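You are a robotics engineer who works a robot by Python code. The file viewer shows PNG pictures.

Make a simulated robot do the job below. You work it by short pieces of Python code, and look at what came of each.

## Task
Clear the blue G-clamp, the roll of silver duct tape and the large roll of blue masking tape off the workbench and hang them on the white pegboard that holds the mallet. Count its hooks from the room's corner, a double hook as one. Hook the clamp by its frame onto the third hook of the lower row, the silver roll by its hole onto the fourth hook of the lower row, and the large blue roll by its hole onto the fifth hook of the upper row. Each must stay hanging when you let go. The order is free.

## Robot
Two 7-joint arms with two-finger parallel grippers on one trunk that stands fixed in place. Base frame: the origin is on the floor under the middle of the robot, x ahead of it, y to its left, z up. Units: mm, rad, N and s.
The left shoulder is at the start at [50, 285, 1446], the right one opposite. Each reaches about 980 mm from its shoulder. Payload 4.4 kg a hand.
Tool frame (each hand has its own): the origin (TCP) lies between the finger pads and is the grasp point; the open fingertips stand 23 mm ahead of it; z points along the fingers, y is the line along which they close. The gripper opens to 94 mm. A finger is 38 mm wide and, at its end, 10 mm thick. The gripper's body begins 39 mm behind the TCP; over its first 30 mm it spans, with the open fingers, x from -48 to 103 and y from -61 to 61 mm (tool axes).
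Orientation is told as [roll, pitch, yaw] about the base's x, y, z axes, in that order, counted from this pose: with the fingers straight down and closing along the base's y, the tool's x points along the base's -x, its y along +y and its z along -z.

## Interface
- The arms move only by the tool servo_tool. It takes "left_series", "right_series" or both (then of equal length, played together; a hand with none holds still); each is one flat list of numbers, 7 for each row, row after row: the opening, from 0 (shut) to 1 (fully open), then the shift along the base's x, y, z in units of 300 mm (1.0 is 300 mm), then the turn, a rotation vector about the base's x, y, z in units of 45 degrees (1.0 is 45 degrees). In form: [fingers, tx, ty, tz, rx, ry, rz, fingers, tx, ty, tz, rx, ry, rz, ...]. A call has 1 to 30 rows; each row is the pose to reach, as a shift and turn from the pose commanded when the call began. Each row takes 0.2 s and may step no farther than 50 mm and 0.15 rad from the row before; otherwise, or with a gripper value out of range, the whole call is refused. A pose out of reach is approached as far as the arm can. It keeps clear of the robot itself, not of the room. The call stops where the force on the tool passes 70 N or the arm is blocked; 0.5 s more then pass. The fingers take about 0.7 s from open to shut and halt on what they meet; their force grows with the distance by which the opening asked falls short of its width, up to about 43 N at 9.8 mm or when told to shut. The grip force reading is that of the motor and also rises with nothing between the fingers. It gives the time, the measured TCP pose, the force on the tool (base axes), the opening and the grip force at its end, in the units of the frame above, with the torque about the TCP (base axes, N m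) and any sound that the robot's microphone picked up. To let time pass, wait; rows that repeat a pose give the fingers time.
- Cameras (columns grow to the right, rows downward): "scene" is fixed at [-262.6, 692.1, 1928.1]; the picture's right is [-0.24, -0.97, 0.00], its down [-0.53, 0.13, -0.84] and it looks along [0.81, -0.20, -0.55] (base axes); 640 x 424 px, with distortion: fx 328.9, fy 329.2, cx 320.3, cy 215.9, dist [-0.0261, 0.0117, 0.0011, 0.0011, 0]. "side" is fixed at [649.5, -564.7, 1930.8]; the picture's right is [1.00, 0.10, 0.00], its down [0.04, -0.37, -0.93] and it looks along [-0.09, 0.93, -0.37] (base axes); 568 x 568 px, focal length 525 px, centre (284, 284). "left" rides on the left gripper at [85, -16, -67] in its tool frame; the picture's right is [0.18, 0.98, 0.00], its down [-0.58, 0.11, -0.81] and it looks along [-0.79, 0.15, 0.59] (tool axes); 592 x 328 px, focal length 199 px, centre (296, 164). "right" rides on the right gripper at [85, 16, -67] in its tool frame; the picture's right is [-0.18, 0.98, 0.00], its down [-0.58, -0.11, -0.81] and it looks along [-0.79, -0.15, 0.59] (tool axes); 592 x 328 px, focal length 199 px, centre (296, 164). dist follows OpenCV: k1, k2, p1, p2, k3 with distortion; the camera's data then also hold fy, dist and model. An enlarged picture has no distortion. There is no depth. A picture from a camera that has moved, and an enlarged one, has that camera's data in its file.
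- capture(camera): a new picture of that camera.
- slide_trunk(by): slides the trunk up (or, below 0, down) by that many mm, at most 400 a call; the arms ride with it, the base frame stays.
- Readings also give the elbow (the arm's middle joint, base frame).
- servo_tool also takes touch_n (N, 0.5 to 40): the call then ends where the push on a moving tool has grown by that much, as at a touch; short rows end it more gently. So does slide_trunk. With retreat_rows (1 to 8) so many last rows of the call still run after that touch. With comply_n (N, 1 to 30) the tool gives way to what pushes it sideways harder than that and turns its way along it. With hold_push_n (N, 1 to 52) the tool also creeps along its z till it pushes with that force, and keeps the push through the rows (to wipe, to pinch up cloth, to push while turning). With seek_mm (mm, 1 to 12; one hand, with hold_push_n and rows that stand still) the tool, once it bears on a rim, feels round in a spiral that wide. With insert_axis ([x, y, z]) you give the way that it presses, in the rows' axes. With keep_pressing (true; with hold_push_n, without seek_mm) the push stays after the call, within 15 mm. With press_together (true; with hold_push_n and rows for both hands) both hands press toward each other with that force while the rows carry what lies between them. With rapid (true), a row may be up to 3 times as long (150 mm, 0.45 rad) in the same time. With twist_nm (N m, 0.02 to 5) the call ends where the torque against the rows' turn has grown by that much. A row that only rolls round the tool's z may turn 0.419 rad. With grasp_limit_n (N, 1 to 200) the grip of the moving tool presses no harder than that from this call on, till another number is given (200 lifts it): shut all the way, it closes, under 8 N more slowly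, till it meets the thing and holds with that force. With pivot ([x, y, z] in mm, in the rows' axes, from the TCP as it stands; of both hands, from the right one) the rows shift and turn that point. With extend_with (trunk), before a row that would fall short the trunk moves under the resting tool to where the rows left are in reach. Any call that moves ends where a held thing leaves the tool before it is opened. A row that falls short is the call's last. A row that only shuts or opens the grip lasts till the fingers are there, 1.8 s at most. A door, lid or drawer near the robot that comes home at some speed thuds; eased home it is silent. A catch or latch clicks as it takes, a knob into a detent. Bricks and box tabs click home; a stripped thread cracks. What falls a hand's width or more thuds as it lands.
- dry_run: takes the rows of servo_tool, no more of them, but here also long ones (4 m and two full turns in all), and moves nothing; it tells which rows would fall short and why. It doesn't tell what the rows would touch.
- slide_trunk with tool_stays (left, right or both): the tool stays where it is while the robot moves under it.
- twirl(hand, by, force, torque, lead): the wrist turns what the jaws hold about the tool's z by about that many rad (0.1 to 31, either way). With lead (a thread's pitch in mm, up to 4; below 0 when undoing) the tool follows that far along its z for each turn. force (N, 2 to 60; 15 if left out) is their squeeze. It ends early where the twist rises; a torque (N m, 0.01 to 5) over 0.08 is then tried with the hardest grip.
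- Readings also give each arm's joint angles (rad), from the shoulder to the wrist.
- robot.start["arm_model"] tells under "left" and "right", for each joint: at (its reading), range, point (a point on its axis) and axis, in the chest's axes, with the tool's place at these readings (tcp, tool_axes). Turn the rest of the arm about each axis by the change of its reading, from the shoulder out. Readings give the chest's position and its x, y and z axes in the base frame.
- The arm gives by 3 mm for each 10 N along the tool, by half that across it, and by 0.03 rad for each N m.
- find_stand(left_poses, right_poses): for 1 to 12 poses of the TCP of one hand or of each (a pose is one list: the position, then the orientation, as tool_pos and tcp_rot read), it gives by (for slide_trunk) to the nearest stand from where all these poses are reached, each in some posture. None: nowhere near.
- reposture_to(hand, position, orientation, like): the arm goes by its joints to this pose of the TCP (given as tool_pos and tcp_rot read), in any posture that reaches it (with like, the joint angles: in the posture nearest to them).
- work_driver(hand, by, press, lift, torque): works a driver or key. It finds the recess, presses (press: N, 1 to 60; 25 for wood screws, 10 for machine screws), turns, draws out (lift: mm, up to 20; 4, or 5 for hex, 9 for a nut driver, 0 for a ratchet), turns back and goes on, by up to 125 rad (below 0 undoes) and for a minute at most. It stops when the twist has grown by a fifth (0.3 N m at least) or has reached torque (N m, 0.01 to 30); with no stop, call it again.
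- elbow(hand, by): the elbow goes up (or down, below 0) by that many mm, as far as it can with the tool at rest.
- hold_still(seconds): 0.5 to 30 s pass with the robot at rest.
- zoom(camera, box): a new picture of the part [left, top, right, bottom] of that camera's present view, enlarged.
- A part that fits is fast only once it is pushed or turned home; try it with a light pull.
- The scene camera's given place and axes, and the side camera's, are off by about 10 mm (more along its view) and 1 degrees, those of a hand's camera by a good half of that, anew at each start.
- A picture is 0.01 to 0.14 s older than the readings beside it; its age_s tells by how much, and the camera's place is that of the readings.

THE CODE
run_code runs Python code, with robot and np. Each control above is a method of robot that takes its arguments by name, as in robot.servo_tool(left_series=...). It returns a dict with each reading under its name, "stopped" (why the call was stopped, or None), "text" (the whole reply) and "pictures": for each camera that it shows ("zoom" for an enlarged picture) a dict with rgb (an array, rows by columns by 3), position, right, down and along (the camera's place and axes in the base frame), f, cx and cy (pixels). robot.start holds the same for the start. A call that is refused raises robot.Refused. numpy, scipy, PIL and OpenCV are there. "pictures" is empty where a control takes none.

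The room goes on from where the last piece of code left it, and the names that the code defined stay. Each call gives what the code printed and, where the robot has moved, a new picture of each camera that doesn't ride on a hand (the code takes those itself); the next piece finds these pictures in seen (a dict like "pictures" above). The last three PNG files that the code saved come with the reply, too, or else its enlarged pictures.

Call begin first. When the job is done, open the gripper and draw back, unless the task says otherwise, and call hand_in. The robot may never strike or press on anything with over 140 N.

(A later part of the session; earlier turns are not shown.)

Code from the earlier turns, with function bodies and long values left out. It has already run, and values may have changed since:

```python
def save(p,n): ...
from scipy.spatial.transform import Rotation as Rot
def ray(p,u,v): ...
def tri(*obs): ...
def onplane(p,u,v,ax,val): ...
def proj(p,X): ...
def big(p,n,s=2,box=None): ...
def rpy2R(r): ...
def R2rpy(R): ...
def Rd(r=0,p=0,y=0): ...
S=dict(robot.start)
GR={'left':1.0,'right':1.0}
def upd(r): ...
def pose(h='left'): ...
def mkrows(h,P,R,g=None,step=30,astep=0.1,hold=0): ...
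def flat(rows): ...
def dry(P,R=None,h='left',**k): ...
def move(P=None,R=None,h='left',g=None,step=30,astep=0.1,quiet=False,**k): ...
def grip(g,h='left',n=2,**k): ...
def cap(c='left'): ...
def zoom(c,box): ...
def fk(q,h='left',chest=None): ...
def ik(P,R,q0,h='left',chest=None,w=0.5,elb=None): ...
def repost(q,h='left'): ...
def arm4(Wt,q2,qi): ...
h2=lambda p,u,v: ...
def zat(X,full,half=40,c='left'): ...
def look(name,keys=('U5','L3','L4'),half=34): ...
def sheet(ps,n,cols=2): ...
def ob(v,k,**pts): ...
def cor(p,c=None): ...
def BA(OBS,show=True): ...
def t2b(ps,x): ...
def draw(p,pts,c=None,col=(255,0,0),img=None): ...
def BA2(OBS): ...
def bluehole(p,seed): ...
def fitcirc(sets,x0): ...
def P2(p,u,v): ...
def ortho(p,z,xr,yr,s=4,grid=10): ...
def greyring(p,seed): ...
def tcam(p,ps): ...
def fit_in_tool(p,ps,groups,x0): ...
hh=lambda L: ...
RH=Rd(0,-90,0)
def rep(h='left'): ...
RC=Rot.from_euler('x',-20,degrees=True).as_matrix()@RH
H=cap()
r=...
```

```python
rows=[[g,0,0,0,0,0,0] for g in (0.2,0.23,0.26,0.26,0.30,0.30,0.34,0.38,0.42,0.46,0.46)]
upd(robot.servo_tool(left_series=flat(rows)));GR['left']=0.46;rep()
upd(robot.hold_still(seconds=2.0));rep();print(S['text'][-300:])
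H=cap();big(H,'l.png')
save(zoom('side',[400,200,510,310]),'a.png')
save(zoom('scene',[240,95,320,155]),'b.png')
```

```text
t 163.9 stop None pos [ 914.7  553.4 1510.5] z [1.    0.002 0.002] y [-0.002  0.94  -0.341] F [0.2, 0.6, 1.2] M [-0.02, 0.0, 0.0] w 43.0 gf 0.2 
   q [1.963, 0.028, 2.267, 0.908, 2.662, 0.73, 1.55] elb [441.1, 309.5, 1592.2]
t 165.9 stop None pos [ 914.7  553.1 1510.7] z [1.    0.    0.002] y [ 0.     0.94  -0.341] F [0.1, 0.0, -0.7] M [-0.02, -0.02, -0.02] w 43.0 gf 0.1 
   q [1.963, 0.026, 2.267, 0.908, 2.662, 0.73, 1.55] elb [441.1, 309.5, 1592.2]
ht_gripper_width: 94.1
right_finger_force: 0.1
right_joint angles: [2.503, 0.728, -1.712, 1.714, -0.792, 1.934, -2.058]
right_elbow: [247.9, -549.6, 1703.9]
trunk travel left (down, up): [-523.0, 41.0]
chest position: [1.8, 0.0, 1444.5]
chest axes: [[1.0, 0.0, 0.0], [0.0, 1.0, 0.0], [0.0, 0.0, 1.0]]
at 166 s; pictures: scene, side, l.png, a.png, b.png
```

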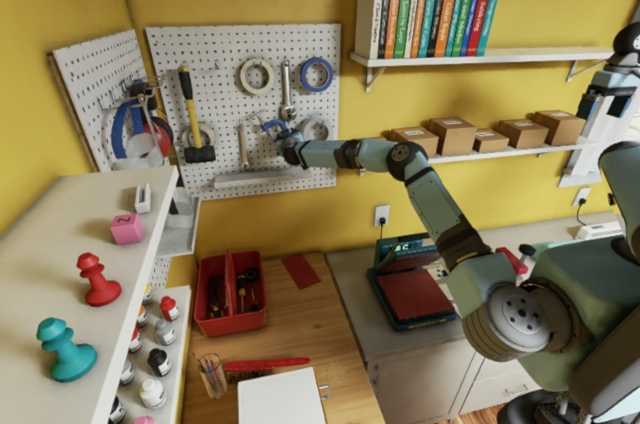

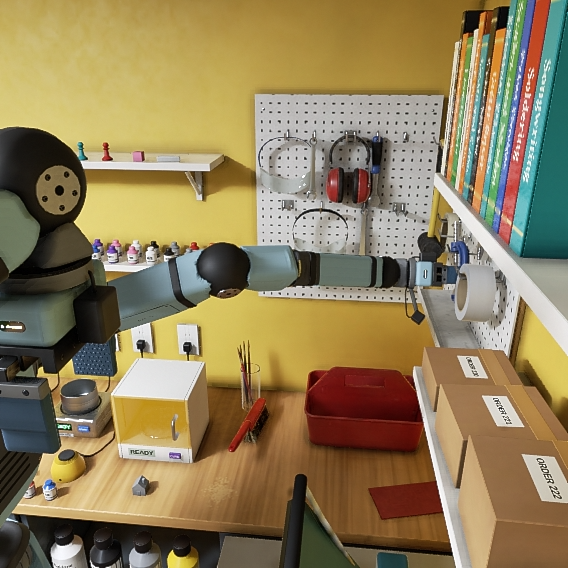

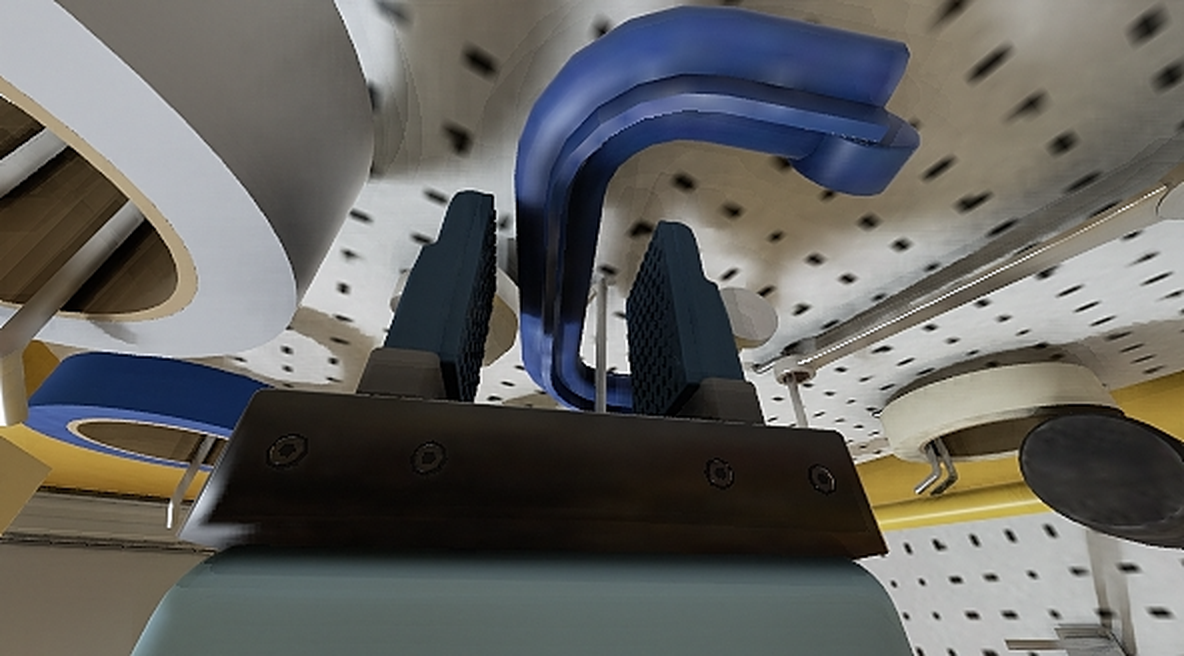

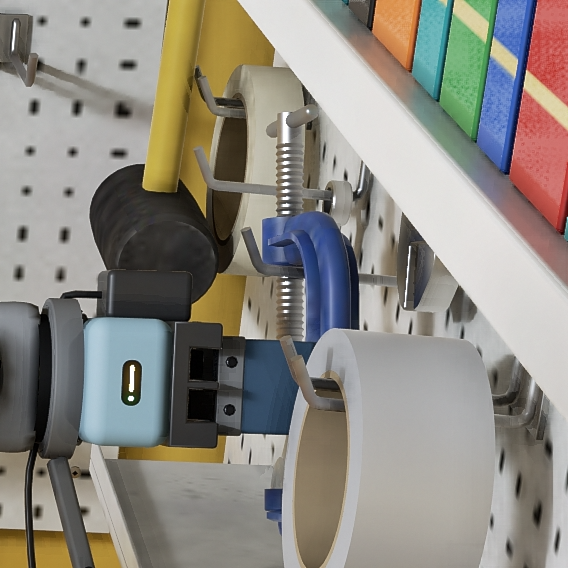

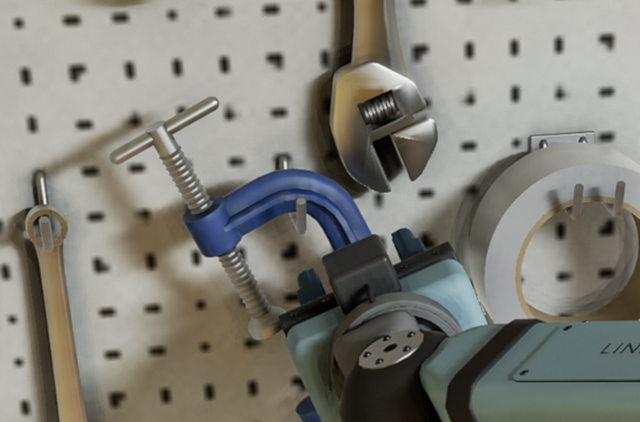

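```python
P,_=pose()
r=move([855,P[1]-2,P[2]-1],RC,step=6,touch_n=3)
if not r['stopped']:
    move([760,540,1510],RC,step=25)
    move([690,520,1580],Rd(0,-55,0),g=1.0)
    upd(robot.hold_still(seconds=5.0))
    H=cap();big(H,'l.png')
    move([560,520,1330],Rd(0,-30,0))
    upd(robot.hold_still(seconds=5.0))
    save(zoom('side',[400,200,520,320]),'a.png')
    save(zoom('scene',[140,10,350,210]),'b.png')
```

```text
t 168.7 stop None pos [ 853.8  548.5 1510.6] z [1.    0.    0.002] y [ 0.     0.94  -0.341] F [0.1, -0.4, 0.0] M [-0.02, 0.0, -0.04] w 43.0 gf 0.1 
   q [2.065, -0.061, 2.255, 1.208, 2.702, 0.89, 1.475] elb [424.8, 273.4, 1631.3]
t 170.1 stop None pos [ 764.2  543.2 1511.6] z [1.    0.002 0.002] y [-0.002  0.94  -0.341] F [0.1, -0.5, 0.3] M [0.02, -0.01, 0.01] w 43.0 gf 0.1 
   q [2.18, -0.155, 2.238, 1.557, 2.712, 1.089, 1.41] elb [401.5, 235.7, 1670.8]
t 172.3 stop None pos [ 686.4  516.3 1578.5] z [ 0.816 -0.005 -0.578] y [ 0.001  1.    -0.007] F [0.2, -0.6, 0.6] M [0.02, -0.01, -0.04] w 93.9 gf 0.0 
   q [2.327, -0.309, 2.011, 1.599, 1.801, 1.091, 1.758] elb [351.8, 172.9, 1714.9]
t 179.8 stop None pos [ 560.1  522.3 1329.3] z [ 0.498 -0.001 -0.867] y [-0.001  1.    -0.001] F [0.4, 0.0, 0.2] M [0.01, 0.01, 0.02] w 93.9 gf 0.1 
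   q [2.108, -0.319, 2.093, 1.958, 1.766, 1.091, 1.459] elb [402.2, 167.4, 1644.0]
at 185 s; pictures: scene, side, l.png, a.png, b.png
```

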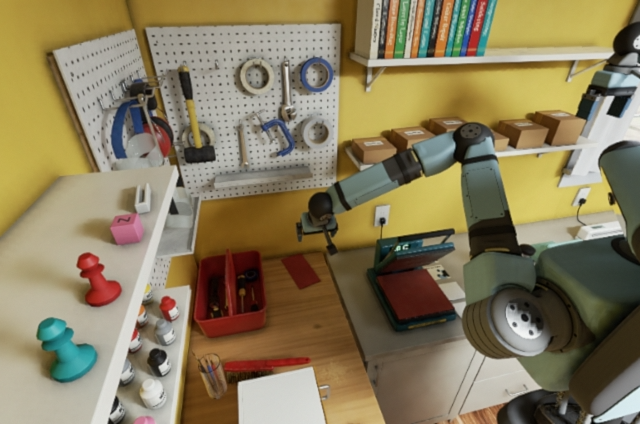

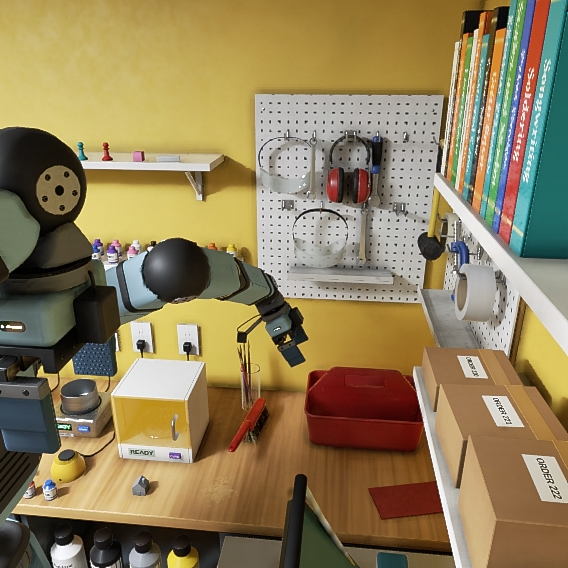

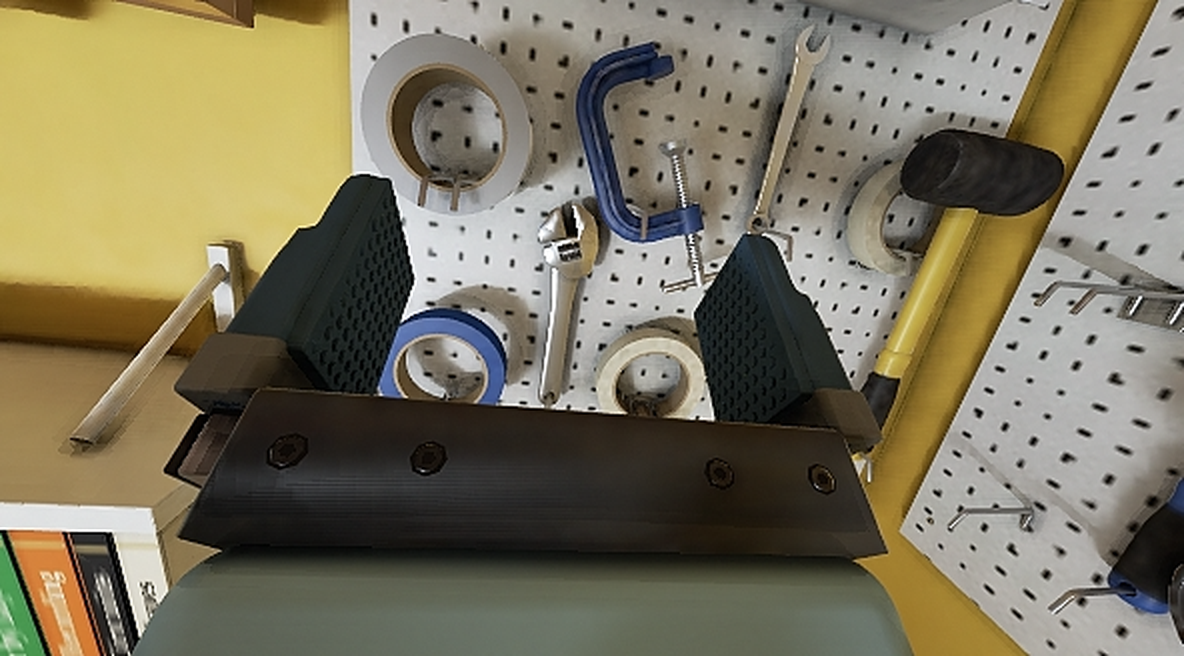

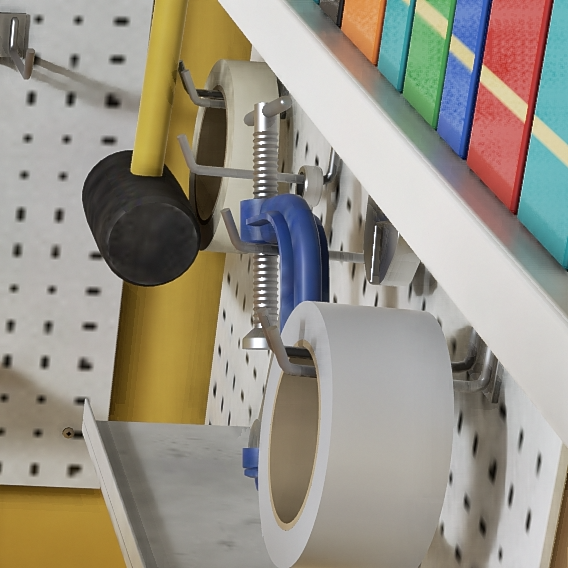

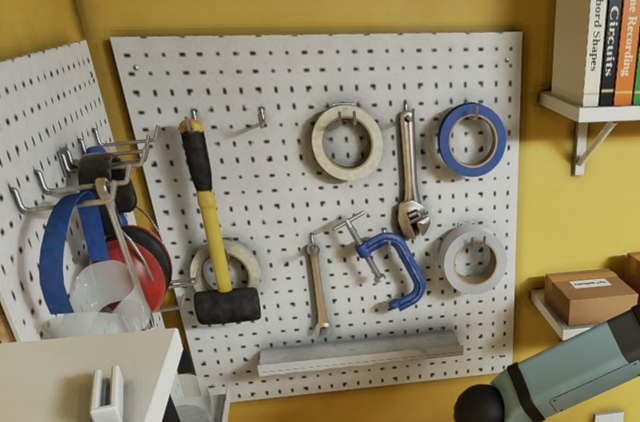

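```python
ps=[]
for t in (0.5,0.7,10):
    upd(robot.hold_still(seconds=t));ps.append(zoom('scene',[225,45,355,170]))
def cen(p,box):
    im=p['rgb'][box[1]:box[3],box[0]:box[2]].astype(int);m=(im[...,2]-im[...,0])>30
    return np.argwhere(m).mean(0).round(2)
for p in ps: print(cen(p,(100,200,400,420)),cen(p,(330,0,560,190)))
save(ps[-1],'a.png');print(S['left_gripper_width'],S['right_gripper_width'])
```

```text
[104.29 192.61] [101.12  78.86]
[104.35 192.72] [101.13  78.94]
[104.34 192.63] [101.11  78.88]
93.9 94.1
at 196 s; pictures: scene, side, a.png
```

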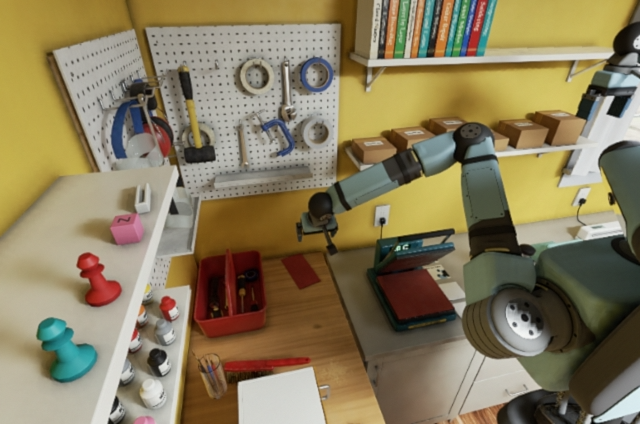

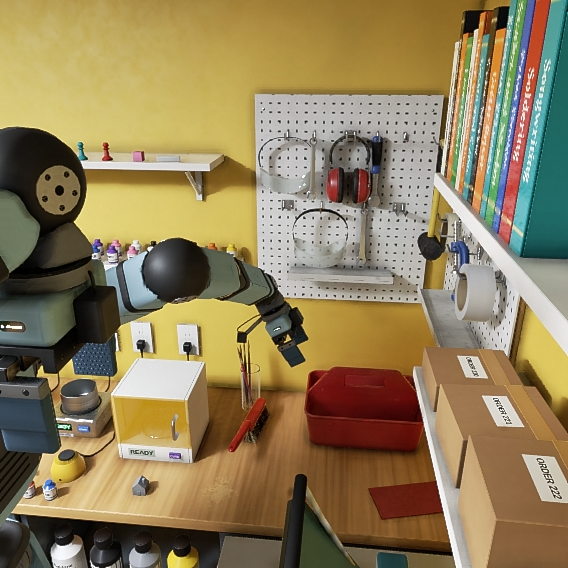

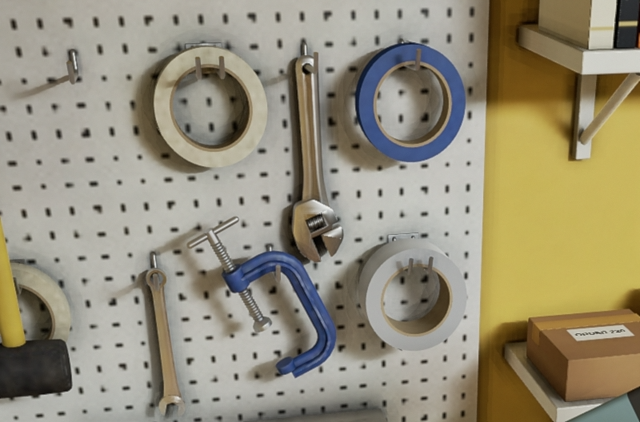

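Request:
hand_in()

```text
Handed in.
```

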